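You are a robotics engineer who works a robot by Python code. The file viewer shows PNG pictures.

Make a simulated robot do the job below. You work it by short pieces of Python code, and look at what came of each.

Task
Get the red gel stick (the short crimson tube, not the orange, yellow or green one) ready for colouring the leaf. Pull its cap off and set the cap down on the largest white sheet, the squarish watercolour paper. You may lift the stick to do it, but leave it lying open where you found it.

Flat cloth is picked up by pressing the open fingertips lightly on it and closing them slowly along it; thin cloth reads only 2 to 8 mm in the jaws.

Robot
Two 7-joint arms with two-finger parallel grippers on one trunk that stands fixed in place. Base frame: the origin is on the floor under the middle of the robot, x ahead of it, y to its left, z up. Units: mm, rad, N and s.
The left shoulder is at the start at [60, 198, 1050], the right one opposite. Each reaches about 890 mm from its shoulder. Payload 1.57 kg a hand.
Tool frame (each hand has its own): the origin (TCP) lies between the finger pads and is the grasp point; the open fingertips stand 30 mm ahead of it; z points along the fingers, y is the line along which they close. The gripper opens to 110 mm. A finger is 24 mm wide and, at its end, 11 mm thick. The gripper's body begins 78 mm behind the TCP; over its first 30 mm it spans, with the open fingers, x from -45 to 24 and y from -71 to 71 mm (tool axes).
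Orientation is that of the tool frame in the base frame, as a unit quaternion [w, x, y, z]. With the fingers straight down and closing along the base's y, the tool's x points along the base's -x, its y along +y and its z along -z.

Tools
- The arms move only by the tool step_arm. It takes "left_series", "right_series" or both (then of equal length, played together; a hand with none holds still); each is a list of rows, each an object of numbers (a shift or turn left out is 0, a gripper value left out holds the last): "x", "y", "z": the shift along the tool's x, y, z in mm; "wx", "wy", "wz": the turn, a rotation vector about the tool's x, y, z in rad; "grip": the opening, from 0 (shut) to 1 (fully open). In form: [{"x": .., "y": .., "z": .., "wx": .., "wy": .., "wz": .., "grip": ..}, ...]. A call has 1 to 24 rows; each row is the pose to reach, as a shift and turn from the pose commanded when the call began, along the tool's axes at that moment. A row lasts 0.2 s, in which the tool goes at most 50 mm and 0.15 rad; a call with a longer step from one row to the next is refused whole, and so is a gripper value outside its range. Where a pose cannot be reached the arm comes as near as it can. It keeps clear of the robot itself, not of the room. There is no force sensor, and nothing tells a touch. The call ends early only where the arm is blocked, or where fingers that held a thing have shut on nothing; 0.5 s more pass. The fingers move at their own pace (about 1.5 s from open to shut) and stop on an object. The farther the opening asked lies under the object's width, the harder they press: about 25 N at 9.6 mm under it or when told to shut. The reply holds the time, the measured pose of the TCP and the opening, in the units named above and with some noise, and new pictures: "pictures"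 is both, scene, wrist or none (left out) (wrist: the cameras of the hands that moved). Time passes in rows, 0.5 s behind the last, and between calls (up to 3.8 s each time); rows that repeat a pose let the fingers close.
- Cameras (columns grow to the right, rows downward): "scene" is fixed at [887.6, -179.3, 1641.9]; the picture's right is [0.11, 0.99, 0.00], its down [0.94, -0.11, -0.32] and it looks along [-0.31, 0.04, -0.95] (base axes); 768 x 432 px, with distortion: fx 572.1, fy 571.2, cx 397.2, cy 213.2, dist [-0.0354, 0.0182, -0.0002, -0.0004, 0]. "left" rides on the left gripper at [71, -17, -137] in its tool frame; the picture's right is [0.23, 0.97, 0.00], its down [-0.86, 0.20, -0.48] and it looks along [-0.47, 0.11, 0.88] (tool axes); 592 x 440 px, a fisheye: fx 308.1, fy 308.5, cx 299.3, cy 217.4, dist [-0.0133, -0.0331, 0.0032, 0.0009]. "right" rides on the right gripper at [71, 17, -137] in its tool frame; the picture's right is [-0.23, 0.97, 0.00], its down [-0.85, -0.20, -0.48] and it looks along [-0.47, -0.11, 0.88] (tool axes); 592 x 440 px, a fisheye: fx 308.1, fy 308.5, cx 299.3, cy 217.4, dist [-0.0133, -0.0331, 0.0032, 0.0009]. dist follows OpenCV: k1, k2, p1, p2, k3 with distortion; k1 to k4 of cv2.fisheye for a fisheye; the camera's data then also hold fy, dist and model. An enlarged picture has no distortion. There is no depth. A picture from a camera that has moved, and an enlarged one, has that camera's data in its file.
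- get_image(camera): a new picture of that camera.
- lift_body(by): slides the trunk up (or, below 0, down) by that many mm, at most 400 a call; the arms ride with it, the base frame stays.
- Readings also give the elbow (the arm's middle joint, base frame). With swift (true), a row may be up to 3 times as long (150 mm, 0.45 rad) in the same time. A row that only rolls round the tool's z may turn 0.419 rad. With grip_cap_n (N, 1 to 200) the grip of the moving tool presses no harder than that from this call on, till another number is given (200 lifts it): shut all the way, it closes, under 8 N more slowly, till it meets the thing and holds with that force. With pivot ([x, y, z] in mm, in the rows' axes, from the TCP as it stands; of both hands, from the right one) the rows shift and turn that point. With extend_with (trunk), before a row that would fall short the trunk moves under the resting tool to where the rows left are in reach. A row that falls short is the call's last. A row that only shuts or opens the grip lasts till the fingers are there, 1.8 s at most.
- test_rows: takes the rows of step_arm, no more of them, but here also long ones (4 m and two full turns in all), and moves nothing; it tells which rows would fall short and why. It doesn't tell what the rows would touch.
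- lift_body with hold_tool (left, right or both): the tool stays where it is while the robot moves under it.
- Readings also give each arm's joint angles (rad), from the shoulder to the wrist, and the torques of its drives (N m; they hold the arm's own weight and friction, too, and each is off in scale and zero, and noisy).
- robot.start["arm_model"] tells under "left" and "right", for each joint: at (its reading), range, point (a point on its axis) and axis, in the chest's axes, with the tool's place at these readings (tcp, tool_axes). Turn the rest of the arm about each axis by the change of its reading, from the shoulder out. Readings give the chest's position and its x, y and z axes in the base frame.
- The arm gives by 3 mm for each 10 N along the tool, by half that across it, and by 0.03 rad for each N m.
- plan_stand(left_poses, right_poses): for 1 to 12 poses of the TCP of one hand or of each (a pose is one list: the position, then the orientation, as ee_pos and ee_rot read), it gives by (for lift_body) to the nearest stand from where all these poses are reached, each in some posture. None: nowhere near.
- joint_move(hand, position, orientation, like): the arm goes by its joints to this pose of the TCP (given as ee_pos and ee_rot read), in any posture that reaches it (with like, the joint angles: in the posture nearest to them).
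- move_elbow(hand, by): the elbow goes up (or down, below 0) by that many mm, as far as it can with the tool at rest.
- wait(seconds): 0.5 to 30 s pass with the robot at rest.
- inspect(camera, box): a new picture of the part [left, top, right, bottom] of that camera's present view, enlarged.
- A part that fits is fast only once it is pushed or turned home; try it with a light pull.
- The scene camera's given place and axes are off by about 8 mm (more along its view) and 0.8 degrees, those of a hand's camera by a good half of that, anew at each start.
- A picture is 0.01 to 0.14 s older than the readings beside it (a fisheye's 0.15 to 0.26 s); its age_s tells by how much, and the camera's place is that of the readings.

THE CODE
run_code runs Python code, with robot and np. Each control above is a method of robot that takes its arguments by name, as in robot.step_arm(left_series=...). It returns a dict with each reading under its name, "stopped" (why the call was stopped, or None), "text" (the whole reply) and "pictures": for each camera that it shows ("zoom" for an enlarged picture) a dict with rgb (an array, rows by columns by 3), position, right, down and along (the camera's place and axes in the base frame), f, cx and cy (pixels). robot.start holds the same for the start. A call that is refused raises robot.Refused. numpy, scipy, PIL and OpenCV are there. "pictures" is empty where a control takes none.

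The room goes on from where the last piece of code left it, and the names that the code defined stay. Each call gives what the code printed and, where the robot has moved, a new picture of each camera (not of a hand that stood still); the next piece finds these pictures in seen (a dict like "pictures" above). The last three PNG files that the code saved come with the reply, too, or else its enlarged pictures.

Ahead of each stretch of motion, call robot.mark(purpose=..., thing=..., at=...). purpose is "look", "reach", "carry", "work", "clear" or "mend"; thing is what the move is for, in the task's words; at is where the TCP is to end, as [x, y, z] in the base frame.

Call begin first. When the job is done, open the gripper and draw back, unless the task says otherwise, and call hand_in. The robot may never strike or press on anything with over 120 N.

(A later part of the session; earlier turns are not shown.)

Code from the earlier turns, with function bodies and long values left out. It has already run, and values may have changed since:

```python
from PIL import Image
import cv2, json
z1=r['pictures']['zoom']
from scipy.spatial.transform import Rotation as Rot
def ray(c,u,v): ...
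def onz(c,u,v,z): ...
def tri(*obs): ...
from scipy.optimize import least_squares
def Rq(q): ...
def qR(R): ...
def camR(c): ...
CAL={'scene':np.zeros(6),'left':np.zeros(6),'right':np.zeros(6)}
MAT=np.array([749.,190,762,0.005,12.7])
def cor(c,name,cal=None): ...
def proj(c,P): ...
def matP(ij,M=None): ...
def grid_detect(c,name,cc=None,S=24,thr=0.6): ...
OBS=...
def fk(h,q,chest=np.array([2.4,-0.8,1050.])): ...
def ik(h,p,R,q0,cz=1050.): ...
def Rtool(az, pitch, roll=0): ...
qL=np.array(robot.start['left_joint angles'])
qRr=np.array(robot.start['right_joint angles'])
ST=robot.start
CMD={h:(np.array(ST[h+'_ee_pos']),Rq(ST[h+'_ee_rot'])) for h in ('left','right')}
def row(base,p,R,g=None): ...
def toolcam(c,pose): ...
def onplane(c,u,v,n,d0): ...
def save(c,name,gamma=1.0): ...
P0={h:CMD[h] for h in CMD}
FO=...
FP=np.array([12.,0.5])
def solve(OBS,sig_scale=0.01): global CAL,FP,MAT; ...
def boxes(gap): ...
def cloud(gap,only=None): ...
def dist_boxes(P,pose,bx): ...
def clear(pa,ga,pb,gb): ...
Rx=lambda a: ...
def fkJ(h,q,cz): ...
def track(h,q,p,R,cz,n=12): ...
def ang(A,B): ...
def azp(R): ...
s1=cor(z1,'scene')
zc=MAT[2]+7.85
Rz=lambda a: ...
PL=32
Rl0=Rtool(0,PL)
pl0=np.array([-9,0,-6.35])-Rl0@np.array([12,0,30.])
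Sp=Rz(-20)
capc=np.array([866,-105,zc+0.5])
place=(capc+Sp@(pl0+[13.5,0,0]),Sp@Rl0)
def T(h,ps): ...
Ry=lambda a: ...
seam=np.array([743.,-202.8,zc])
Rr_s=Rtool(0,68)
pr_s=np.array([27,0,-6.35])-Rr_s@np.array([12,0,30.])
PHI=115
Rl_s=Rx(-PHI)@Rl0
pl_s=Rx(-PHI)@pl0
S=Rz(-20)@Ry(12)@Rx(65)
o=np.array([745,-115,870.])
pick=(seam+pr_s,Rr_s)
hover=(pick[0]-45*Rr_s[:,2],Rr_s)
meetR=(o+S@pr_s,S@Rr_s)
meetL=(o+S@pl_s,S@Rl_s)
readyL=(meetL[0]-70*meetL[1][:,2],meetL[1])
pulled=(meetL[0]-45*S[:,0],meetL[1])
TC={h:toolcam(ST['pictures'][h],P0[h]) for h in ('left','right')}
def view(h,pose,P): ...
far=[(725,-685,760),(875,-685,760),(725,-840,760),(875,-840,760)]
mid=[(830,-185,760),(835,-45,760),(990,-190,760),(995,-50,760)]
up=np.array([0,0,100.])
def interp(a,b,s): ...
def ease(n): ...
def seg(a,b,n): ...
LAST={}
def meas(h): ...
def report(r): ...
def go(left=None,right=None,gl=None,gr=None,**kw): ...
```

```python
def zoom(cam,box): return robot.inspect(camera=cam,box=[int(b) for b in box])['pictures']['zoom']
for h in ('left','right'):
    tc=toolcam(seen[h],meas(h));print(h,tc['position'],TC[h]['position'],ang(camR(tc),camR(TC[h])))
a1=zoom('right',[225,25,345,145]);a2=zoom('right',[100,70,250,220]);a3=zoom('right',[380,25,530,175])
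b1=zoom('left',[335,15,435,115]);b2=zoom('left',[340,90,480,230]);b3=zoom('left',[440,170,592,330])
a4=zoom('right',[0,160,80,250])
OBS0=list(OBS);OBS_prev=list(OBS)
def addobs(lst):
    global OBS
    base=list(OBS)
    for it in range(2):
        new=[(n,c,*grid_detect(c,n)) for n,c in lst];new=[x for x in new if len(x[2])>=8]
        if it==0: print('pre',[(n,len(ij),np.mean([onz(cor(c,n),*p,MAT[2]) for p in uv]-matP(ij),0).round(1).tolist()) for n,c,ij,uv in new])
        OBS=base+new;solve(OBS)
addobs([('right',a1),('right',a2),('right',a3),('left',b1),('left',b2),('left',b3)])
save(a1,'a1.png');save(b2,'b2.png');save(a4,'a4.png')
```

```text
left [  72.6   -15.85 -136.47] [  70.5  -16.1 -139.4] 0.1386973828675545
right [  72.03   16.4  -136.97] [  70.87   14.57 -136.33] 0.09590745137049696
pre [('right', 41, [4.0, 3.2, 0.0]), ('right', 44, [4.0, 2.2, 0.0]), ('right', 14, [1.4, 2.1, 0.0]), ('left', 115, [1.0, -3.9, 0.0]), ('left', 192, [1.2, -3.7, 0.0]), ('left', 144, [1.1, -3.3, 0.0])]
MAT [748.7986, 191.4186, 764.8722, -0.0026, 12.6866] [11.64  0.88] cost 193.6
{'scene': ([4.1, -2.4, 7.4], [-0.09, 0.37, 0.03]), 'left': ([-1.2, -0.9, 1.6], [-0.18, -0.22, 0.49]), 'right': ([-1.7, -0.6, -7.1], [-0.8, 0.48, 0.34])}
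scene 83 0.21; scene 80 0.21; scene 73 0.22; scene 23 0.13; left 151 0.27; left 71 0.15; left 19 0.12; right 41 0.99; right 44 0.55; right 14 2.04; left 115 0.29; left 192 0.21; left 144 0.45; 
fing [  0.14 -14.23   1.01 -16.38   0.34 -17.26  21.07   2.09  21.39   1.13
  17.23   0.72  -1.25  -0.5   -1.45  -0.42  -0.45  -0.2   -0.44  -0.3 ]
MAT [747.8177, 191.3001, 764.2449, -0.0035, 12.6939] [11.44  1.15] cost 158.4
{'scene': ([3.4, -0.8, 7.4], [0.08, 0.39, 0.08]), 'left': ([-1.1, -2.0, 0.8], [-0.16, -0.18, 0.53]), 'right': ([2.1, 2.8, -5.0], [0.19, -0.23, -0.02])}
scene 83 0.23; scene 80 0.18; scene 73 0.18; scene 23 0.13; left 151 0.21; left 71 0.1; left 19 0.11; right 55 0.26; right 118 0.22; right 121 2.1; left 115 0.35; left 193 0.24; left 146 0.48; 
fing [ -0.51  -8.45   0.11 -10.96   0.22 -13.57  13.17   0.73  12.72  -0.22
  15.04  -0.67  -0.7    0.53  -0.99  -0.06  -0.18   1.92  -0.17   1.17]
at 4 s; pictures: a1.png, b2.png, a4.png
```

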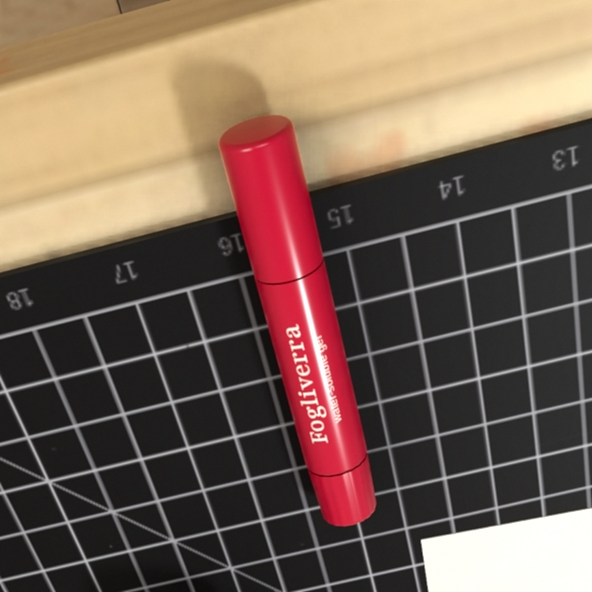

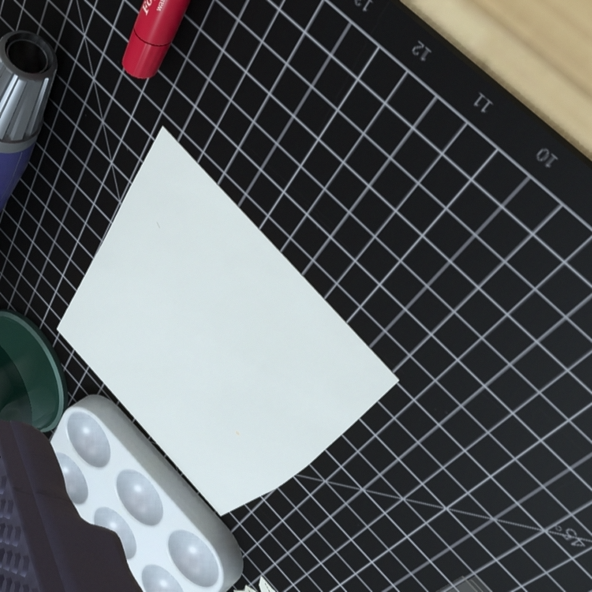

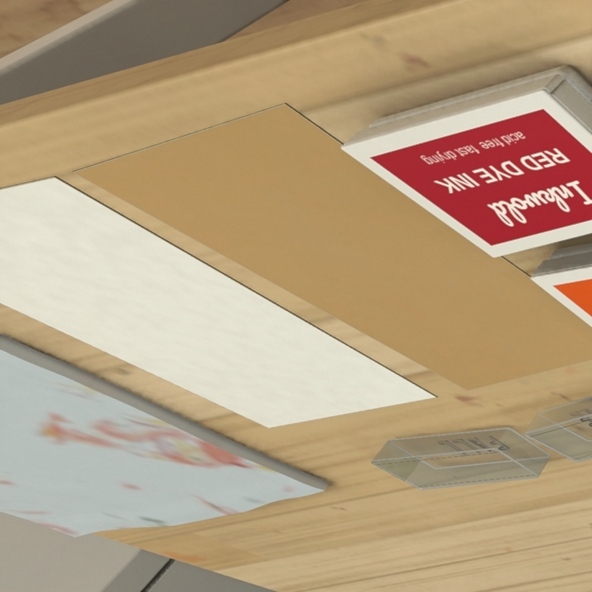

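```python
NOM={'left':np.array([71.,-17,-137]),'right':np.array([71.,17,-137])}
def nomR(h):
    s=1 if h=='left' else -1
    M=np.array([[0.2267,0.974,0],[-0.8556,0.1993,-0.4777],[-0.4654,0.1080,0.8785]]).T
    if h=='right': M=np.diag([1,-1,1.])@M@np.diag([-1,1,1.])
    U,_,Vt=np.linalg.svd(M);return U@Vt
def campose(h,c):
    R=camR(c)@nomR(h).T;return (np.array(c['position'])-R@NOM[h],R)
for h in ('left','right'):
    a=campose(h,ST['pictures'][h]);b=campose(h,seen[h])
    print(h,'start cam-read',a[0]-P0[h][0],np.degrees(Rot.from_matrix(a[1]@P0[h][1].T).as_rotvec()),'now cam-cmd',b[0]-CMD[h][0],np.degrees(Rot.from_matrix(b[1]@CMD[h][1].T).as_rotvec()))
    for D,lab in ((ST,P0[h]),(LAST,CMD[h])):
        CA=np.array(D['chest axes']).T;P,R,_=fk(h,np.array(D[h+'_joint angles']),np.zeros(3));print('   fk-cmd',CA@P+D['chest position']-lab[0],np.degrees(Rot.from_matrix(CA@R@lab[1].T).as_rotvec()))
print([c['position'] for c in (seen['right'],a1,a2,a3,a4)])
def key(name,c): return (name,)+tuple(np.round(c['position'],1))
STOP={}
def cor(c,name,cal=None,stop=None):
    k=(CAL if cal is None else cal)[name];e=(STOP if stop is None else stop).get(key(name,c),np.zeros(6))
    R=camR(c)
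    if name!='scene':
        tcp=campose(name,c)[0];E=cv2.Rodrigues(e[3:])[0];pos=tcp+e[:3]+E@(np.array(c['position'])-tcp);R=E@R
    else: pos=np.array(c['position'])
    c2=dict(c); c2['position']=pos+R@k[:3]
    c2['right'],c2['down'],c2['along']=(R@cv2.Rodrigues(k[3:])[0]).T
    return c2
def hpose(h,c,stop=None):
    p,R=campose(h,c);e=(STOP if stop is None else stop).get(key(h,c),np.zeros(6));return (p+e[:3],cv2.Rodrigues(e[3:])[0]@R)
SP=ST['pictures']
FO=[(n,c,('left',SP['left']) if P is P0['left'] else ('right',SP['right']),sx,sy,g,uv) for n,c,P,sx,sy,g,uv in FO]
def solve(OBS,sig_scale=0.01,sp_=1.0,quiet=False):
    global MAT,CAL,FP,STOP
    keys=sorted({key(n,c) for n,c,_,_ in OBS if n!='scene'}|{key(*f[2]) for f in FO})
    def un(x): return x[:5],{'scene':x[5:11],'left':x[11:17],'right':x[17:23]},x[23:25],{k:x[25+6*i:31+6*i] for i,k in enumerate(keys)}
    def fres(cal,fp,st):
        out=[]
        for name,c,hc,sx,sy,gap,uv in FO:
            p,R=hpose(*hc,st);P=p+R@np.array([sx*fp[0],sy*(gap/2+fp[1]),30.]);cc=cor(c,name,cal,st)
            out.append((proj(cc,P)[0]-uv)*((P-cc['position'])@cc['along'])/cc['f']/(0.4 if name=='scene' else 0.25))
        return out
    def res(x):
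        M,cal,fp,st=un(x); out=fres(cal,fp,st)
        for name,c,ij,uv in OBS:
            cc=cor(c,name,cal,st);P=matP(ij,M);d=np.linalg.norm(P-cc['position'],axis=1).mean()
            out.append(((proj(cc,P)-np.array(uv))*d/cc['f']/0.2*min(1,np.sqrt(10/len(ij)))).ravel())
        for n,(sp,sr) in {'scene':(np.array([6,6,10]),0.010),'left':(np.array([3,3,6]),0.006),'right':(np.array([3,3,6]),0.006)}.items():
            out.append(cal[n][:3]/sp);out.append(cal[n][3:]/sr)
        for e in st.values(): out.append(e[:3]/sp_);out.append(e[3:]/0.002)
        out.append([(M[4]-12.7)/sig_scale,(fp[0]-12)/0.5,(fp[1]-0.5)/0.5])
        return np.concatenate(out)
    s=least_squares(res,np.concatenate([MAT,CAL['scene'],CAL['left'],CAL['right'],FP]+[STOP.get(k,np.zeros(6)) for k in keys]),loss='soft_l1',f_scale=2,x_scale='jac',max_nfev=30)
    MAT,CAL,FP,STOP=un(s.x)
    if quiet:return
    sd=np.sqrt(np.diag(np.linalg.inv(s.jac.T@s.jac)))
    print('MAT',MAT.round(4).tolist(),'sd',sd[:3],FP,'cost',round(s.cost,1));print({k:(v[:3].round(1).tolist(),np.degrees(v[3:]).round(2).tolist()) for k,v in CAL.items()})
    print([(name[0],len(ij),float(np.sqrt(np.mean((proj(cor(c,name),matP(ij))-np.array(uv))**2)).round(2))) for name,c,ij,uv in OBS])
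    print('fing',np.abs(np.concatenate(fres(CAL,FP,STOP))).max())
    for k,e in STOP.items():print('  ',k[0],np.array(k[1:]),e[:3],np.degrees(e[3:]))
def addobs(lst):
    global OBS
    base=list(OBS)
    for it in range(2):
        new=[(n,c,*grid_detect(c,n)) for n,c in lst];new=[x for x in new if len(x[2])>=8]
        if it==0: print('pre',[(n,len(ij),np.mean([onz(cor(c,n),*p,MAT[2]) for p in uv]-matP(ij),0).round(1).tolist()) for n,c,ij,uv in new])
        OBS=base+new;solve(OBS,quiet=it==0)
solve([x for x in OBS if x[1] is not a3],quiet=True)
OBS=list(OBS0);addobs([('right',a1),('right',a2),('right',a3),('left',b1),('left',b2),('left',b3)])
print('mat sheet',[onz(cor(b2,'left'),*p,MAT[2]) for p in [(163,126),(398,380),(221,515),(57,328)]])
print('far sheet',[onz(cor(a4,'right'),*p,MAT[2]-3) for p in [(54,178),(436,397),(271,427),(0,302)]])
```

```text
left start cam-read [0.51 0.88 2.4 ] [-0.   -0.   -0.01] now cam-cmd [-0.66  0.32  0.55] [ 0.2   0.15 -0.17]
   fk-cmd [-0.85  0.91  2.66] [-0.09 -0.1   0.04]
   fk-cmd [-2.37  1.21  2.97] [ 0.18 -0.05 -0.21]
right start cam-read [ 0.41 -2.57 -0.51] [-0.05 -0.12 -0.02] now cam-cmd [-0.81 -0.27  0.38] [-0.3  -0.22  0.27]
   fk-cmd [-1.48 -0.63  0.34] [-0.09 -0.1   0.01]
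   fk-cmd [-3.03 -0.49  1.93] [-0.28 -0.32  0.18]
[array([ 634.6, -186.1, 1037.2]), array([ 634.6, -186.1, 1037.2]), array([ 634.6, -186.1, 1037.2]), array([ 634.6, -186.1, 1037.2]), array([ 634.6, -186.1, 1037.2])]
pre [('right', 56, [-0.0, -0.0, 0.0]), ('right', 119, [0.0, -0.0, 0.0]), ('right', 164, [0.0, 0.0, 0.0]), ('left', 117, [-0.0, 0.0, 0.0]), ('left', 198, [0.0, 0.0, 0.0]), ('left', 150, [-0.0, -0.0, -0.0])]
MAT [746.3897, 191.618, 763.4721, 0.0011, 12.7011] sd [0.78 0.67 0.69] [11.67  0.72] cost 60.8
{'scene': ([5.9, 2.7, 6.6], [0.31, 0.2, -0.14]), 'left': ([-0.8, -3.1, 0.5], [-0.17, -0.05, 0.28]), 'right': ([2.5, 3.7, -3.8], [0.32, -0.04, -0.19])}
[('s', 83, 0.13), ('s', 80, 0.11), ('s', 73, 0.17), ('s', 23, 0.09), ('l', 151, 0.17), ('l', 71, 0.1), ('l', 19, 0.1), ('r', 56, 0.15), ('r', 119, 0.08), ('r', 164, 0.3), ('l', 117, 0.1), ('l', 198, 0.12), ('l', 149, 0.51)]
fing 0.6519051234135854
   left [ 498.   113.8 1173.9] [-0.1  -1.22 -0.21] [ 0.01  0.02 -0.  ]
   left [ 548.5    1.7 1077.5] [0.99 1.18 0.5 ] [ 0.03 -0.07  0.03]
   right [ 414.2 -402.6 1128.5] [-0.25  0.45 -0.03] [ 0.  0. -0.]
   right [ 634.6 -186.1 1037.2] [-0.63 -0.58 -0.16] [-0.02  0.06  0.01]
mat sheet [array([ 827.71, -185.72,  763.47]), array([834.35, -45.97, 763.47]), array([969.12, -58.7 , 763.47]), array([ 969.68, -191.53,  763.47])]
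far sheet [array([ 722.31, -671.94,  760.47]), array([ 873.82, -676.62,  760.47]), array([ 870.18, -780.35,  760.47]), array([ 765.21, -778.09,  760.47])]
at 4 s; pictures: none, as the robot has not moved
```

```python
robot.mark(purpose='reach',thing='red gel stick',at=pick[0].round(1).tolist())
r=robot.lift_body(by=-100)
for h in CMD: CMD[h]=(CMD[h][0]-up,CMD[h][1])
report(r)
```

```text
time_s: 5.6
left_ee_pos: [686.4, -46.0, 925.1]
left_ee_rot: [0.288, -0.091, 0.865, -0.401]
left_finger_gap: 35.8
left_joint angles: [-0.068, 0.623, 0.232, 1.585, 0.693, 0.269, -0.316]
left_joint torques: [-3.75, -18.59, 5.16, -6.88, 0.46, -0.26, -0.02]
left_elbow: [268.5, 255.6, 1175.2]
right_ee_pos: [750.5, -202.8, 837.3]
right_ee_rot: [0.191, -0.003, 0.982, -0.002]
right_finger_gap: 39.9
right_joint angles: [-0.122, 0.915, -0.134, 0.922, -0.3, 0.948, 0.117]
right_joint torques: [-6.83, -19.24, 1.6, -7.44, 0.02, -0.6, 0.03]
right_elbow: [324.2, -227.0, 1105.7]
trunk travel left (down, up): [-398.0, 192.0]
chest position: [2.4, 0.5, 949.3]
chest axes: [[1.0, 0.0, -0.0025], [0.0, 1.0, 0.0002], [0.0025, -0.0002, 1.0]]
left err [-0.25  1.44  1.19] [ 0.29 -0.01 -0.28]
right err [-2.53  0.    0.36] [-0.29 -0.01  0.29]
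at 6 s; pictures: scene, right, left
```

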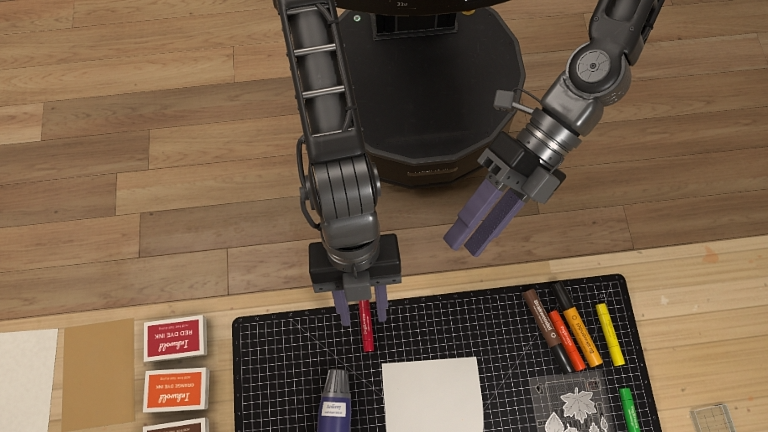

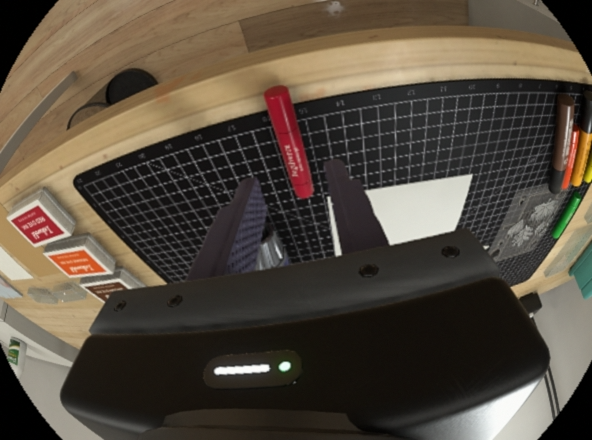

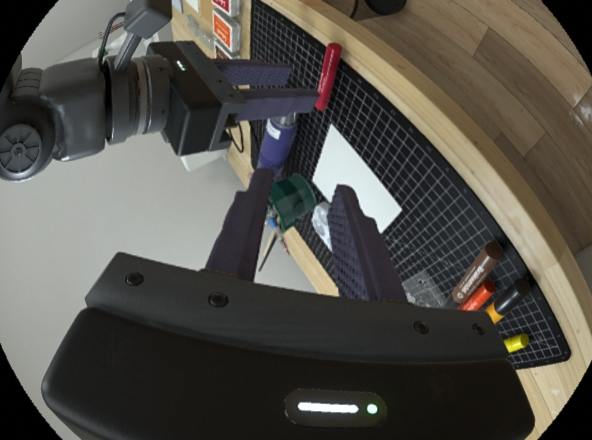

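```python
c1=zoom('right',[222,78,352,208]);c2=zoom('right',[80,120,240,280]);c3=zoom('right',[360,70,520,230])
d1=zoom('left',[270,35,360,125]);d2=zoom('left',[340,100,480,240])
addobs([('right',c1),('right',c2),('right',c3),('left',d1),('left',d2)])
for h in CMD:
    b=campose(h,seen[h]);e=hpose(h,seen[h]);print(h,'cam-cmd',b[0]-CMD[h][0],'fit-cmd',e[0]-CMD[h][0],np.degrees(Rot.from_matrix(e[1]@CMD[h][1].T).as_rotvec()))
def ring(c,R,r,n=48):
    t=np.linspace(0,2*np.pi,n);return c+r*(np.outer(np.cos(t),R[:,1])+np.outer(np.sin(t),R[:,2]))
RAD=7.85
def stick_lines(p,R,parts=((-27.5,7.7),(0,RAD),(48.5,RAD),(64.5,7.2))): return [ring(p+R[:,0]*x,R,r) for x,r in parts]
def finger_lines(pose,gap):
    return [np.array([[12,s*(gap/2+.7),-10],[12,s*(gap/2+.7),30],[-12,s*(gap/2+.7),30],[-12,s*(gap/2+.7),-10]])@pose[1].T+pose[0] for s in (1,-1)]
def draw(c,name,lines,fn=None,gamma=0.75,k=1.5):
    im=cv2.resize((255*(c['rgb']/255.)**gamma).astype(np.uint8),None,fx=k,fy=k,interpolation=cv2.INTER_CUBIC);cc=cor(c,name)
    for L in lines: cv2.polylines(im,[(((proj(cc,L)+.5)*k-.5)*16).astype(np.int32)],False,(0,255,0),1,cv2.LINE_AA,4)
    if fn:Image.fromarray(im).save(fn)
    return im
s1=cor(z1,'scene');zc=MAT[2]+RAD
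pts=[(onz(s1,*a,zc)+onz(s1,*b,zc))/2 for a,b in [((326,76),(375,73)),((333,160),(383,157)),((348,317),(399,313)),((354,369),(401,365))]];print(pts)
seam=pts[1]
L=stick_lines(seam,np.eye(3))+finger_lines(hpose('right',c1),39.9)
draw(c1,'right',L,'o1.png');draw(d1,'left',L,'o2.png');
```

```text
pre [('right', 28, [-1.6, 0.7, 0.0]), ('right', 83, [-2.2, 1.5, 0.0]), ('right', 132, [-1.7, -0.6, 0.0]), ('left', 64, [-1.4, 3.3, 0.0]), ('left', 109, [-1.5, 2.2, 0.0])]
MAT [746.2715, 192.0272, 763.0369, 0.0011, 12.7027] sd [0.7  0.55 0.58] [11.68  0.69] cost 66.1
{'scene': ([6.2, 2.8, 6.9], [0.32, 0.2, -0.14]), 'left': ([-0.7, -3.1, 0.5], [-0.16, -0.08, 0.28]), 'right': ([2.4, 3.5, -3.7], [0.27, 0.0, -0.21])}
[('s', 83, 0.13), ('s', 80, 0.12), ('s', 73, 0.17), ('s', 23, 0.09), ('l', 151, 0.17), ('l', 71, 0.1), ('l', 19, 0.1), ('r', 56, 0.15), ('r', 119, 0.08), ('r', 164, 0.3), ('l', 117, 0.1), ('l', 198, 0.12), ('l', 149, 0.51), ('r', 29, 0.22), ('r', 86, 0.1), ('r', 137, 0.13), ('l', 66, 0.21), ('l', 109, 0.14)]
fing 0.6693361783029783
   left [ 498.   113.8 1173.9] [-0.21 -0.83 -0.54] [0.05 0.02 0.01]
   left [548.3   3.3 978. ] [-0.02 -1.15  0.45] [-0.05 -0.05 -0.06]
   left [ 548.5    1.7 1077.5] [0.81 1.59 0.16] [ 0.05 -0.05  0.05]
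   right [ 414.2 -402.6 1128.5] [-0.23  0.8  -0.18] [ 0.01  0.   -0.  ]
   right [ 633.2 -186.1  937.7] [ 0.36 -0.16  0.76] [-0.02 -0.05  0.06]
   right [ 634.6 -186.1 1037.2] [-0.76 -0.21 -0.54] [-0.02  0.11 -0.04]
left cam-cmd [-0.73  2.28  1.06] fit-cmd [-0.76  1.13  1.51] [ 0.26  0.07 -0.11]
right cam-cmd [-2.43 -0.47  0.66] fit-cmd [-2.07 -0.63  1.42] [-0.29 -0.16  0.22]
[array([ 716.9 , -202.45,  770.89]), array([ 743.68, -202.62,  770.89]), array([ 792.26, -202.45,  770.89]), array([ 807.98, -202.75,  770.89])]
at 6 s; pictures: o1.png, o2.png
```

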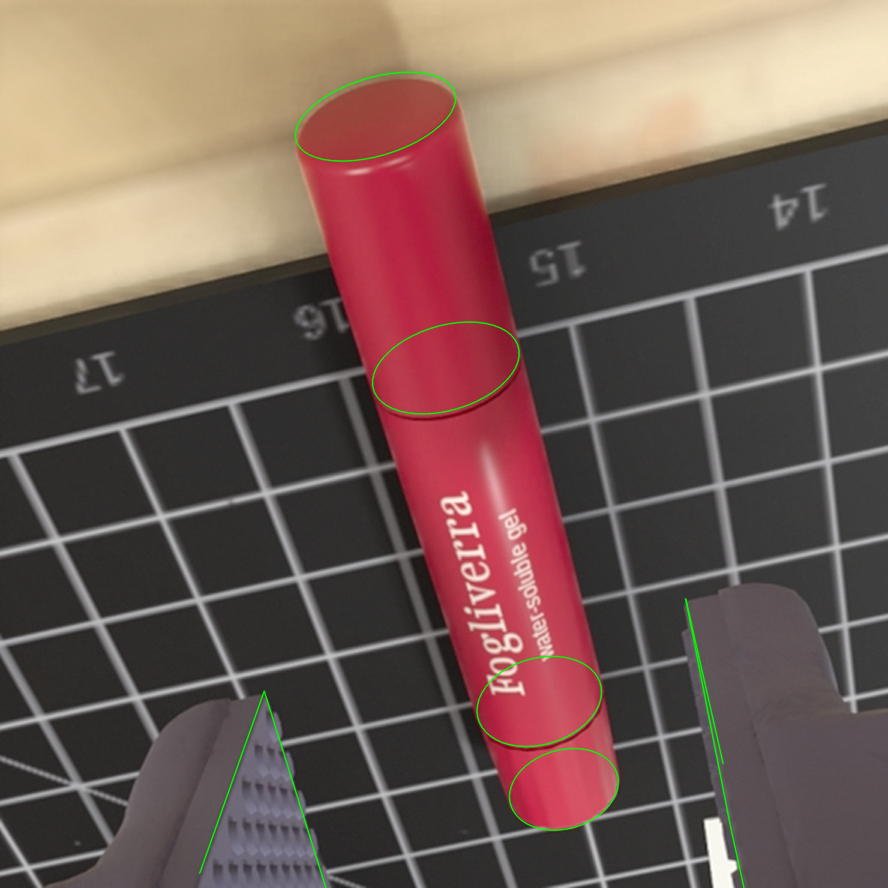

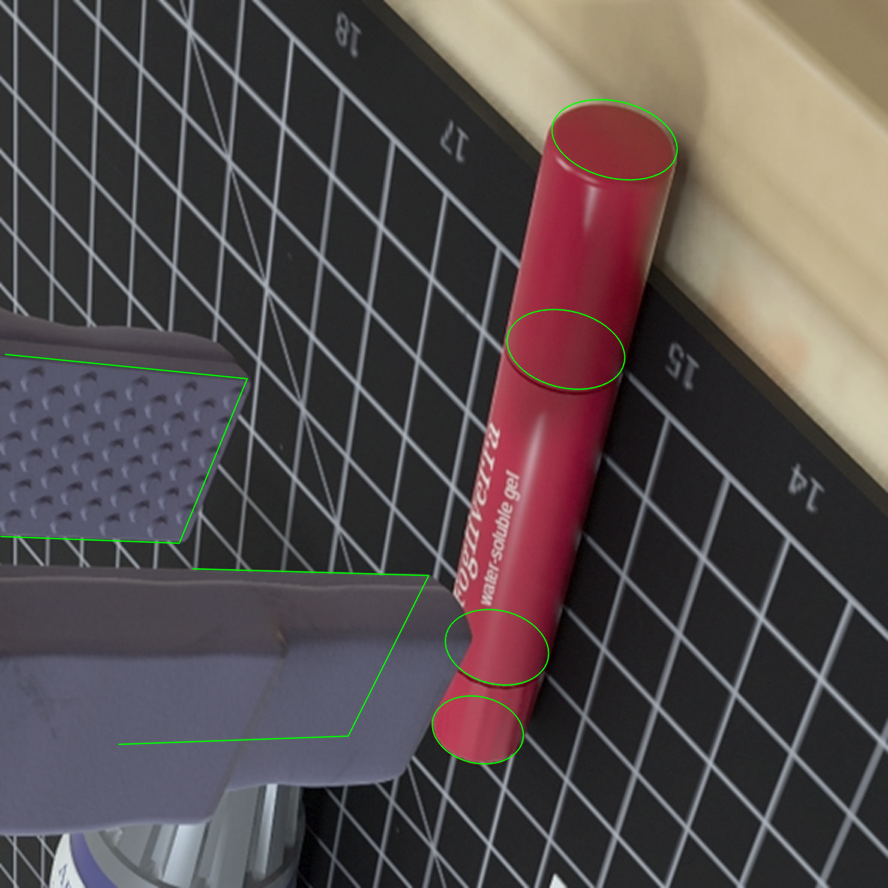

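```python
seam=np.array([744.1,-202.55,zc]);SEAM0=seam.copy()
pick=(seam+pr_s,Rr_s)
offR=hpose('right',c1)[0]-CMD['right'][0]
tgt=(pick[0]-offR*0.8,Rr_s)
robot.mark(purpose='reach',thing='red gel stick',at=pick[0].round(1).tolist())
go(right=seg(CMD['right'],tgt,5),gr=30)
e1=zoom('right',[215,85,345,215]);e2=zoom('right',[70,150,220,290]);e3=zoom('right',[370,100,530,230]);e4=zoom('left',[285,35,365,115])
addobs([('right',e2),('right',e3),('left',e4)])
hp=hpose('right',e1);print('fit-pick',hp[0]-pick[0],'lowest',min(l[:,2].min() for l in finger_lines(hp,30))-MAT[2])
L=stick_lines(seam,np.eye(3))+finger_lines(hp,LAST['right_finger_gap'])
Image.fromarray(np.hstack([draw(e1,'right',L,k=1),draw(e4,'left',L,k=1)])).save('o1.png')
```

```text
time_s: 7.0
left_ee_pos: [686.5, -46.0, 924.6]
left_ee_rot: [0.287, -0.092, 0.865, -0.401]
left_finger_gap: 35.8
left_joint angles: [-0.066, 0.623, 0.234, 1.585, 0.693, 0.269, -0.318]
left_joint torques: [-4.05, -18.62, 5.0, -6.89, 0.42, -0.19, 0.03]
left_elbow: [268.5, 255.6, 1175.2]
right_ee_pos: [771.7, -202.1, 794.5]
right_ee_rot: [0.191, 0.003, 0.982, -0.003]
right_finger_gap: 29.6
right_joint angles: [-0.087, 1.054, -0.131, 0.782, -0.291, 0.941, 0.108]
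right_joint torques: [-7.08, -21.11, 1.38, -7.01, 0.03, -0.63, 0.03]
right_elbow: [344.8, -221.1, 1071.9]
right joints allow a turn about the tool's z of: [3.142, -3.316]
trunk travel left (down, up): [-398.0, 192.0]
chest position: [2.6, 0.6, 949.2]
chest axes: [[1.0, 0.0, -0.0026], [0.0, 1.0, 0.0001], [0.0026, -0.0001, 1.0]]
left err [-0.15  1.44  0.69] [ 0.25  0.13 -0.23]
right err [-0.95 -0.05 -1.21] [-0.27 -0.01 -0.4 ]
pre [('right', 81, [-0.2, -0.1, 0.0]), ('right', 108, [-0.2, -1.3, 0.0]), ('left', 29, [-0.6, 2.3, 0.0])]
MAT [746.3721, 192.1202, 762.8234, 0.0011, 12.7045] sd [0.68 0.49 0.52] [11.68  0.7 ] cost 69.1
{'scene': ([6.2, 3.0, 6.9], [0.32, 0.2, -0.14]), 'left': ([-0.6, -3.1, 0.5], [-0.15, -0.1, 0.28]), 'right': ([2.5, 3.6, -3.8], [0.29, -0.01, -0.22])}
[('s', 83, 0.13), ('s', 80, 0.12), ('s', 73, 0.17), ('s', 23, 0.09), ('l', 151, 0.17), ('l', 71, 0.1), ('l', 19, 0.1), ('r', 56, 0.15), ('r', 119, 0.08), ('r', 164, 0.3), ('l', 117, 0.1), ('l', 198, 0.12), ('l', 149, 0.51), ('r', 29, 0.23), ('r', 86, 0.1), ('r', 137, 0.13), ('l', 66, 0.21), ('l', 109, 0.14), ('r', 82, 0.11), ('r', 112, 0.14), ('l', 30, 0.19)]
fing 0.7154855420993641
   left [ 498.   113.8 1173.9] [-0.13 -0.74 -0.69] [0.06 0.01 0.02]
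   left [548.3   3.3 978. ] [ 0.03 -1.07  0.28] [-0.04 -0.04 -0.05]
   left [548.4   3.3 977.5] [-0.13 -1.07  0.52] [-0.03 -0.02 -0.04]
   left [ 548.5    1.7 1077.5] [ 0.87  1.67 -0.  ] [ 0.06 -0.05  0.07]
   right [ 414.2 -402.6 1128.5] [-0.13  0.84 -0.26] [0.01 0.   0.  ]
   right [ 633.2 -186.1  937.7] [ 0.48 -0.15  0.52] [-0.01 -0.06  0.06]
   right [ 634.6 -186.1 1037.2] [-0.63 -0.2  -0.76] [-0.01  0.09 -0.04]
   right [ 654.2 -185.1  895.8] [-0.39  0.78  0.44] [-0.    0.04  0.  ]
fit-pick [-0.01  0.15 -0.83] lowest 0.8045912233380932
at 7 s; pictures: scene, right, o1.png
```

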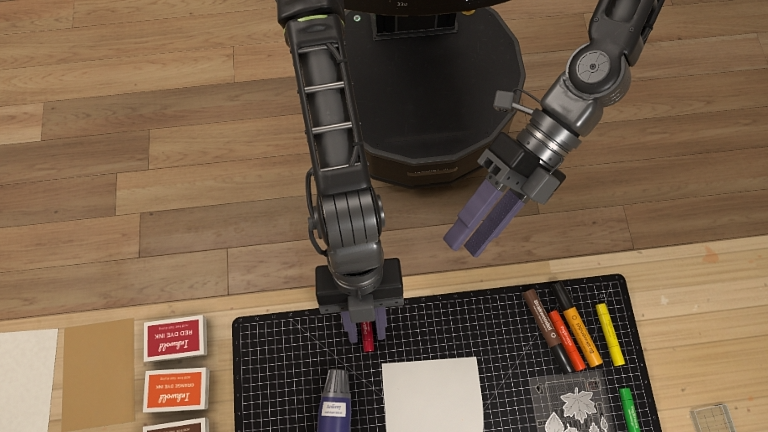

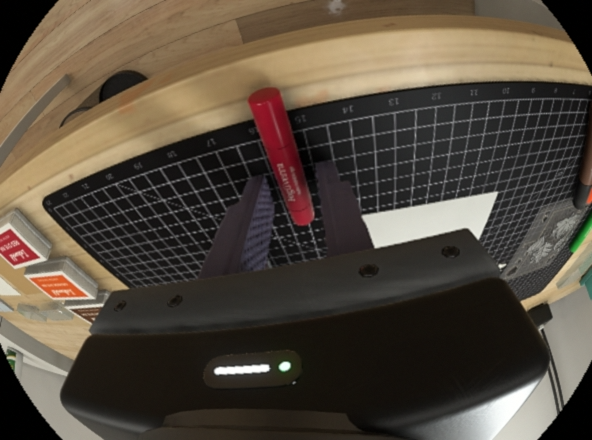

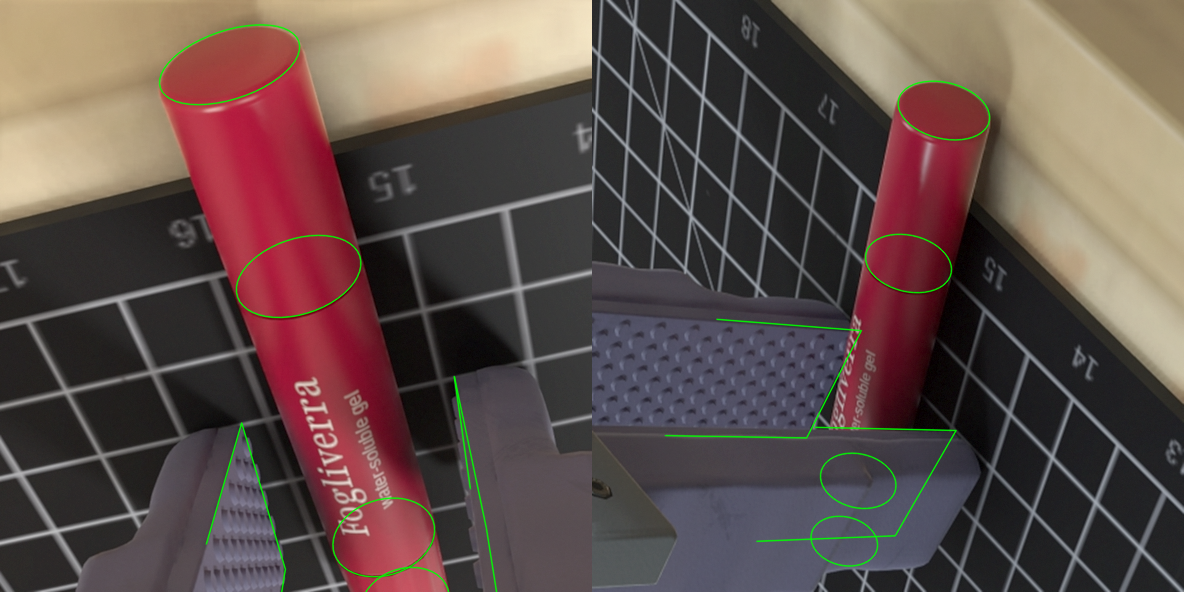

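```python
PICKCMD=CMD['right'];PICKFIT=hpose('right',e1)
go(right=[CMD['right']],gr=0)
assert 11<LAST['right_finger_gap']<17
n=13;path=[]
for t in np.arange(1,n+1)/n:
    sz=(1-np.cos(np.pi*min(1,t/0.8)))/2; s=(1-np.cos(np.pi*max(0,(t-0.1)/0.9)))/2; s=0.5*s+0.5*max(0,(t-0.1)/0.9)
    p,R=interp(CMD['right'],meetR,s);p=p.copy();p[2]=CMD['right'][0][2]+(meetR[0][2]-CMD['right'][0][2])*sz;path.append((p,R))
print([(clear(p,16,CMD['left'],36),(cloud(16)@p[1].T+p[0])[:,2].min().round()) for p in path[::3]])
robot.mark(purpose='carry',thing='red gel stick',at=meetR[0].round(1).tolist())
go(right=path)
```

```text
time_s: 8.0
left_ee_pos: [686.2, -46.4, 924.5]
left_ee_rot: [0.287, -0.092, 0.865, -0.401]
left_finger_gap: 35.8
left_joint angles: [-0.066, 0.625, 0.234, 1.585, 0.693, 0.269, -0.318]
left_joint torques: [-4.2, -18.99, 4.78, -6.69, 0.4, -0.22, 0.03]
left_elbow: [268.5, 255.6, 1175.2]
right_ee_pos: [771.9, -202.4, 794.5]
right_ee_rot: [0.19, -0.003, 0.982, -0.001]
right_finger_gap: 14.9
right_joint angles: [-0.084, 1.056, -0.126, 0.778, -0.29, 0.942, 0.096]
right_joint torques: [-7.67, -20.72, 1.46, -7.32, 0.06, -0.53, 0.01]
right_elbow: [343.9, -218.8, 1070.7]
right joints allow a turn about the tool's z of: [3.142, -3.316]
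trunk travel left (down, up): [-398.0, 192.0]
chest position: [2.6, 0.5, 949.2]
chest axes: [[1.0, 0.0, -0.0026], [0.0, 1.0, 0.0002], [0.0026, -0.0002, 1.0]]
left err [-0.45  1.04  0.59] [ 0.25  0.13 -0.23]
right err [-0.75 -0.35 -1.21] [-0.18  0.1   0.32]
[((np.float64(46.1), np.float64(112.7)), np.float64(765.0)), ((np.float64(49.4), np.float64(102.0)), np.float64(786.0)), ((np.float64(61.3), np.float64(96.1)), np.float64(819.0)), ((np.float64(83.1), np.float64(85.4)), np.float64(840.0)), ((np.float64(86.9), np.float64(79.9)), np.float64(844.0))]
time_s: 11.1
left_ee_pos: [686.2, -46.2, 924.7]
left_ee_rot: [0.287, -0.092, 0.865, -0.401]
left_finger_gap: 35.8
left_joint angles: [-0.066, 0.623, 0.234, 1.585, 0.693, 0.271, -0.318]
left_joint torques: [-4.2, -18.85, 4.79, -6.73, 0.41, -0.23, 0.05]
left_elbow: [268.5, 255.6, 1175.2]
right_ee_pos: [761.1, -148.1, 874.6]
right_ee_rot: [0.164, 0.298, 0.801, 0.493]
right_finger_gap: 14.9
right_joint angles: [0.421, 0.878, 0.45, 1.159, 0.501, 0.675, 0.052]
right_joint torques: [-7.13, -19.18, 5.91, -6.2, 0.72, 0.0, 0.1]
right_elbow: [300.4, -343.0, 1077.8]
right joints allow a turn about the tool's z of: [3.142, -3.665]
trunk travel left (down, up): [-398.0, 192.0]
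chest position: [2.5, 0.2, 949.2]
chest axes: [[1.0, 0.0, -0.0025], [0.0, 1.0, 0.0005], [0.0025, -0.0005, 1.0]]
left err [-0.45  1.24  0.79] [ 0.25  0.13 -0.23]
right err [-2.71 -1.22 -0.54] [-0.2  -0.34  0.13]
at 11 s; pictures: scene, right
```

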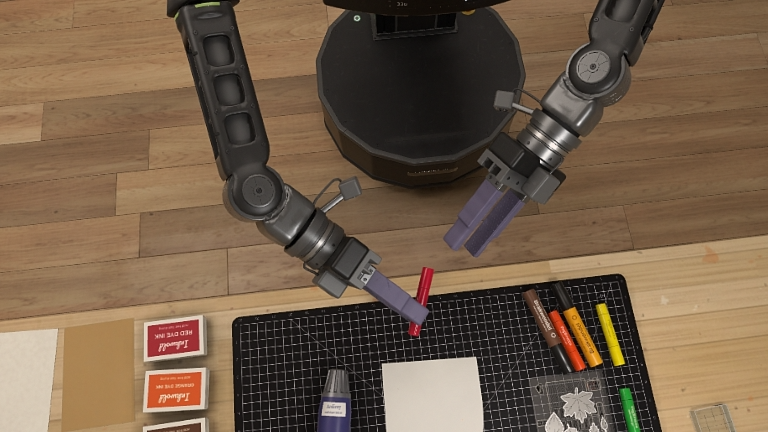

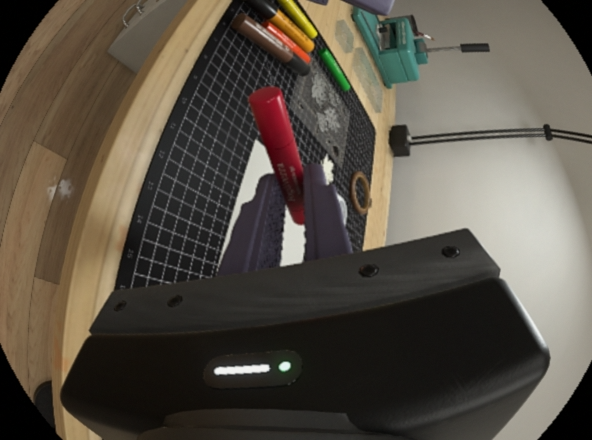

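```python
def mul(a,b): return (a[0]+a[1]@b[0],a[1]@b[1])
def inv(a): return (-a[1].T@a[0],a[1].T)
SEAM0=np.array([744.2,-202.55,MAT[2]+RAD])
stickR=mul(inv(PICKFIT),(SEAM0,np.eye(3)));stickR[0][1]=0;stickR=(stickR[0],Rr_s.T)
def zoomat(cam,P,half):
    c=robot.get_image(camera=cam)['pictures'][cam];u,v=proj(cor(c,cam),P)[0];H,W=c['rgb'].shape[:2]
    return zoom(cam,[max(0,u-half),max(0,v-half),min(W,u+half),min(H,v+half)])
g1=zoom('right',[215,80,345,210]);g2=zoom('right',[120,60,260,200]);g3=zoom('right',[115,180,235,290]);g4=zoom('left',[370,130,510,270])
addobs([('right',g2),('right',g3),('left',g4)])
hR=hpose('right',g1);hL=hpose('left',g4);stk=mul(hR,stickR);print('stick',stk[0],stk[1][:,0])
g5=zoomat('left',stk[0],55);g6=zoomat('scene',stk[0]+[-10,10,0],55)
L=stick_lines(*stk)+finger_lines(hR,14.9)+finger_lines(hL,35.8)
draw(g1,'right',L,'o1.png',k=1);draw(g5,'left',L,'o2.png',k=1.3);draw(g6,'scene',L,'o3.png');
```

```text
pre [('right', 72, [0.4, 1.9, 0.0]), ('right', 43, [0.4, 2.3, 0.0]), ('left', 120, [-0.9, 1.2, 0.0])]
MAT [746.3508, 192.5111, 762.8274, 0.0012, 12.7047] sd [0.62 0.45 0.48] [11.69  0.76] cost 73.6
{'scene': ([6.7, 3.2, 6.9], [0.33, 0.2, -0.14]), 'left': ([-0.6, -3.1, 0.4], [-0.16, -0.11, 0.29]), 'right': ([2.5, 3.6, -4.2], [0.29, -0.01, -0.22])}
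[('s', 83, 0.13), ('s', 80, 0.12), ('s', 73, 0.17), ('s', 23, 0.09), ('l', 151, 0.17), ('l', 71, 0.1), ('l', 19, 0.1), ('r', 56, 0.15), ('r', 119, 0.08), ('r', 164, 0.3), ('l', 117, 0.1), ('l', 198, 0.12), ('l', 149, 0.51), ('r', 29, 0.22), ('r', 86, 0.1), ('r', 137, 0.13), ('l', 66, 0.21), ('l', 109, 0.14), ('r', 82, 0.11), ('r', 112, 0.14), ('l', 30, 0.19), ('r', 72, 0.17), ('r', 44, 0.2), ('l', 123, 0.11)]
fing 0.8197760537977509
   left [ 498.   113.8 1173.9] [-0.12 -0.37 -0.78] [0.07 0.02 0.03]
   left [548.3   3.3 978. ] [ 0.11 -0.75  0.23] [-0.04 -0.03 -0.04]
   left [548.4   3.3 977.5] [-0.07 -0.75  0.46] [-0.02 -0.02 -0.03]
   left [548.4   3.5 977.6] [-0.14 -0.75  0.5 ] [-0.   -0.05 -0.03]
   left [ 548.5    1.7 1077.5] [ 0.96  2.   -0.04] [ 0.06 -0.03  0.07]
   right [ 414.2 -402.6 1128.5] [-0.17  1.18 -0.34] [0.01 0.   0.  ]
   right [ 633.2 -186.1  937.7] [0.69 0.17 0.27] [-0.01 -0.07  0.07]
   right [ 634.6 -186.1 1037.2] [-0.43  0.12 -1.01] [-0.01  0.09 -0.03]
   right [ 636.8 -189.7  954.1] [-0.63 -1.89  0.49] [-0.01  0.02 -0.01]
   right [ 654.2 -185.1  895.8] [-0.18  1.11  0.19] [0.   0.03 0.01]
stick [ 742.78 -116.81  869.07] [ 0.92 -0.33 -0.2 ]
at 11 s; pictures: o1.png, o2.png, o3.png
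```

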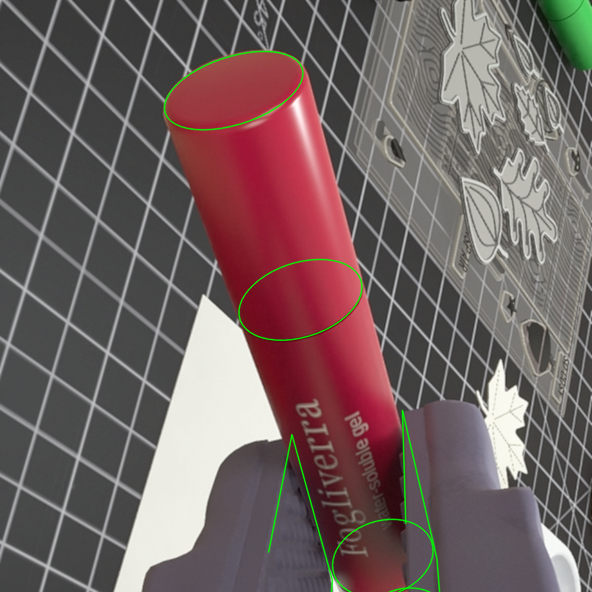

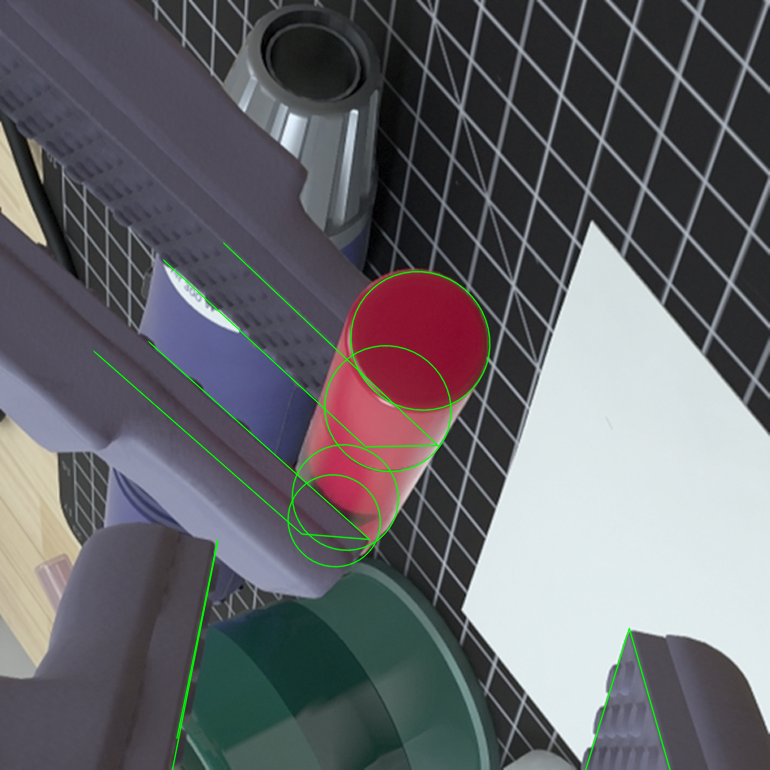

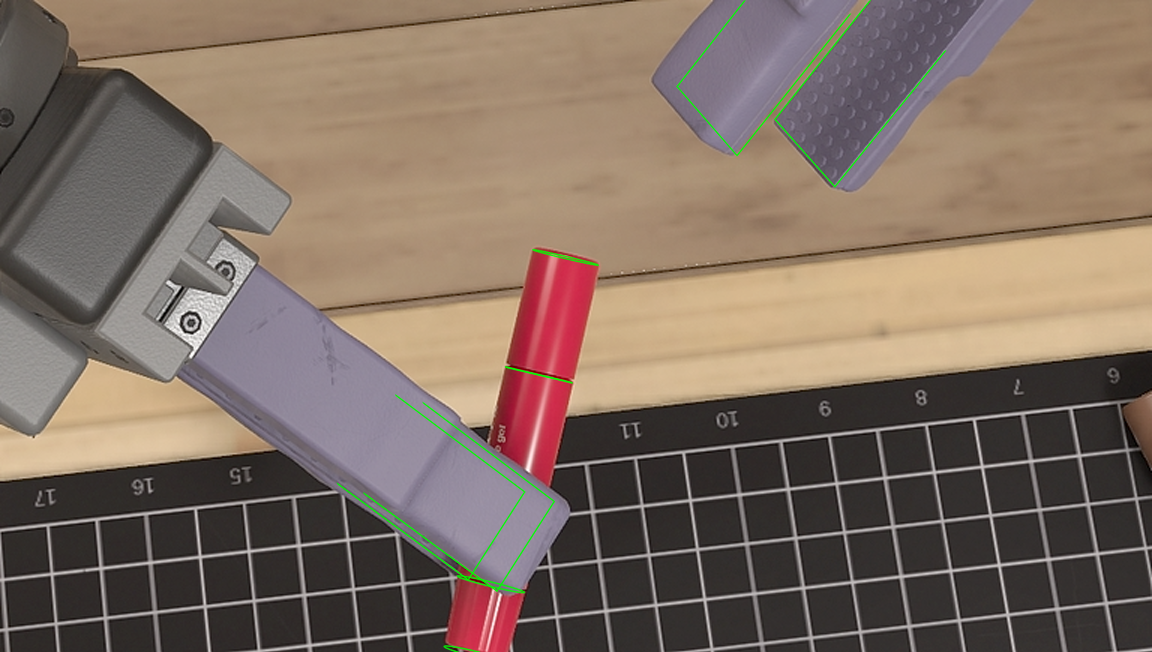

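```python
pl0=np.array([-9.5,0,-6.5])-Rl0@np.array([12,0,30.]);pl_s=Rx(-PHI)@pl0
meetL=mul(stk,(pl_s,Rl_s));offL=hL[0]-CMD['left'][0];print(offL)
tgt=(meetL[0]-0.6*offL,meetL[1])
robot.mark(purpose='reach',thing='cap of the red gel stick',at=meetL[0].round(1).tolist())
go(left=seg(CMD['left'],tgt,6),gl=30)
h1=zoom('left',[240,100,370,230]);h2=zoom('left',[360,110,520,270]);h3=zoom('right',[200,30,370,200]);h4=zoom('right',[115,120,245,280]);h5=zoomat('scene',stk[0]+[-10,10,0],45)
addobs([('left',h2),('right',h4)])
hR=hpose('right',h3);hL=hpose('left',h1);stk=mul(hR,stickR)
rel=mul(inv(mul(stk,(np.zeros(3),Rx(-PHI)))),hL);print('corner in stick frame',rel[0]+rel[1]@[12,0,30],azp(rel[1]),np.degrees(Rot.from_matrix(rel[1]@Rl0.T).as_rotvec()))
L=stick_lines(*stk)+finger_lines(hR,14.9)+finger_lines(hL,LAST['left_finger_gap'])
Image.fromarray(np.hstack([draw(h1,'left',L,k=1),draw(h3,'right',L,k=1)])).save('o1.png');draw(h5,'scene',L,'o3.png',k=1.2);
```

```text
[-0.82  1.75  1.03]
time_s: 12.7
left_ee_pos: [723.1, -93.7, 888.4]
left_ee_rot: [0.288, -0.092, 0.863, -0.405]
left_finger_gap: 29.8
left_joint angles: [-0.141, 0.838, 0.206, 1.377, 0.674, 0.243, -0.291]
left_joint torques: [-4.35, -22.05, 5.17, -6.49, 0.41, -0.27, 0.0]
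left_elbow: [309.1, 220.8, 1134.2]
right_ee_pos: [761.1, -148.4, 874.7]
right_ee_rot: [0.164, 0.299, 0.801, 0.492]
right_finger_gap: 14.9
right_joint angles: [0.421, 0.876, 0.449, 1.161, 0.499, 0.675, 0.052]
right_joint torques: [-7.16, -19.31, 6.0, -5.84, 0.8, -0.02, 0.05]
right_elbow: [304.4, -344.2, 1079.8]
left joints allow a turn about the tool's z of: [4.014, -3.665]
trunk travel left (down, up): [-398.0, 192.0]
chest position: [2.6, 0.1, 949.2]
chest axes: [[1.0, 0.0, -0.0026], [0.0, 1.0, 0.0006], [0.0026, -0.0006, 1.0]]
left err [-1.39  1.35  1.86] [-0.06  0.2  -0.3 ]
right err [-2.71 -1.52 -0.44] [-0.28 -0.25  0.02]
pre [('left', 98, [-1.4, -1.1, 0.0]), ('right', 72, [-0.3, 0.6, 0.0])]
MAT [746.2798, 192.4978, 762.753, 0.0011, 12.7045] sd [0.59 0.43 0.44] [11.7  0.8] cost 76.1
{'scene': ([6.6, 3.2, 7.0], [0.34, 0.2, -0.14]), 'left': ([-0.6, -3.0, 0.3], [-0.15, -0.11, 0.29]), 'right': ([2.6, 3.7, -4.3], [0.29, -0.02, -0.22])}
[('s', 83, 0.13), ('s', 80, 0.12), ('s', 73, 0.17), ('s', 23, 0.09), ('l', 151, 0.17), ('l', 71, 0.1), ('l', 19, 0.1), ('r', 56, 0.15), ('r', 119, 0.08), ('r', 164, 0.3), ('l', 117, 0.1), ('l', 198, 0.12), ('l', 149, 0.51), ('r', 29, 0.23), ('r', 86, 0.1), ('r', 137, 0.14), ('l', 66, 0.21), ('l', 109, 0.14), ('r', 82, 0.11), ('r', 112, 0.14), ('l', 30, 0.19), ('r', 72, 0.17), ('r', 44, 0.2), ('l', 123, 0.11), ('l', 98, 0.11), ('r', 72, 0.14)]
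fing 0.8656484466828399
   left [ 498.   113.8 1173.9] [-0.19 -0.37 -0.92] [0.07 0.02 0.03]
   left [548.3   3.3 978. ] [ 0.07 -0.79  0.13] [-0.04 -0.03 -0.04]
   left [548.4   3.3 977.5] [-0.12 -0.79  0.39] [-0.03 -0.01 -0.03]
   left [548.4   3.5 977.6] [-0.18 -0.8   0.41] [-0.01 -0.05 -0.03]
   left [ 548.5    1.7 1077.5] [ 0.92  1.95 -0.15] [ 0.05 -0.03  0.07]
   left [584.8 -45.3 939. ] [0.53 1.03 0.59] [ 0.03  0.   -0.  ]
   right [ 414.2 -402.6 1128.5] [-0.25  1.27 -0.32] [ 0.01  0.   -0.  ]
   right [ 633.2 -186.1  937.7] [0.71 0.13 0.05] [ 0.   -0.07  0.07]
   right [ 634.6 -186.1 1037.2] [-0.41  0.08 -1.23] [ 0.    0.08 -0.03]
   right [ 636.8 -189.8  954.3] [-0.31 -0.82  0.68] [-0.03  0.01  0.04]
   right [ 636.8 -189.7  954.1] [-0.59 -1.82  0.31] [-0.    0.02 -0.02]
   right [ 654.2 -185.1  895.8] [-0.17  1.06 -0.04] [0.01 0.03 0.01]
corner in stick frame [-10.68  -0.28  -7.3 ] [ 0. 32.  0.] [0.09 0.32 0.03]
at 13 s; pictures: scene, left, o1.png, o3.png
```

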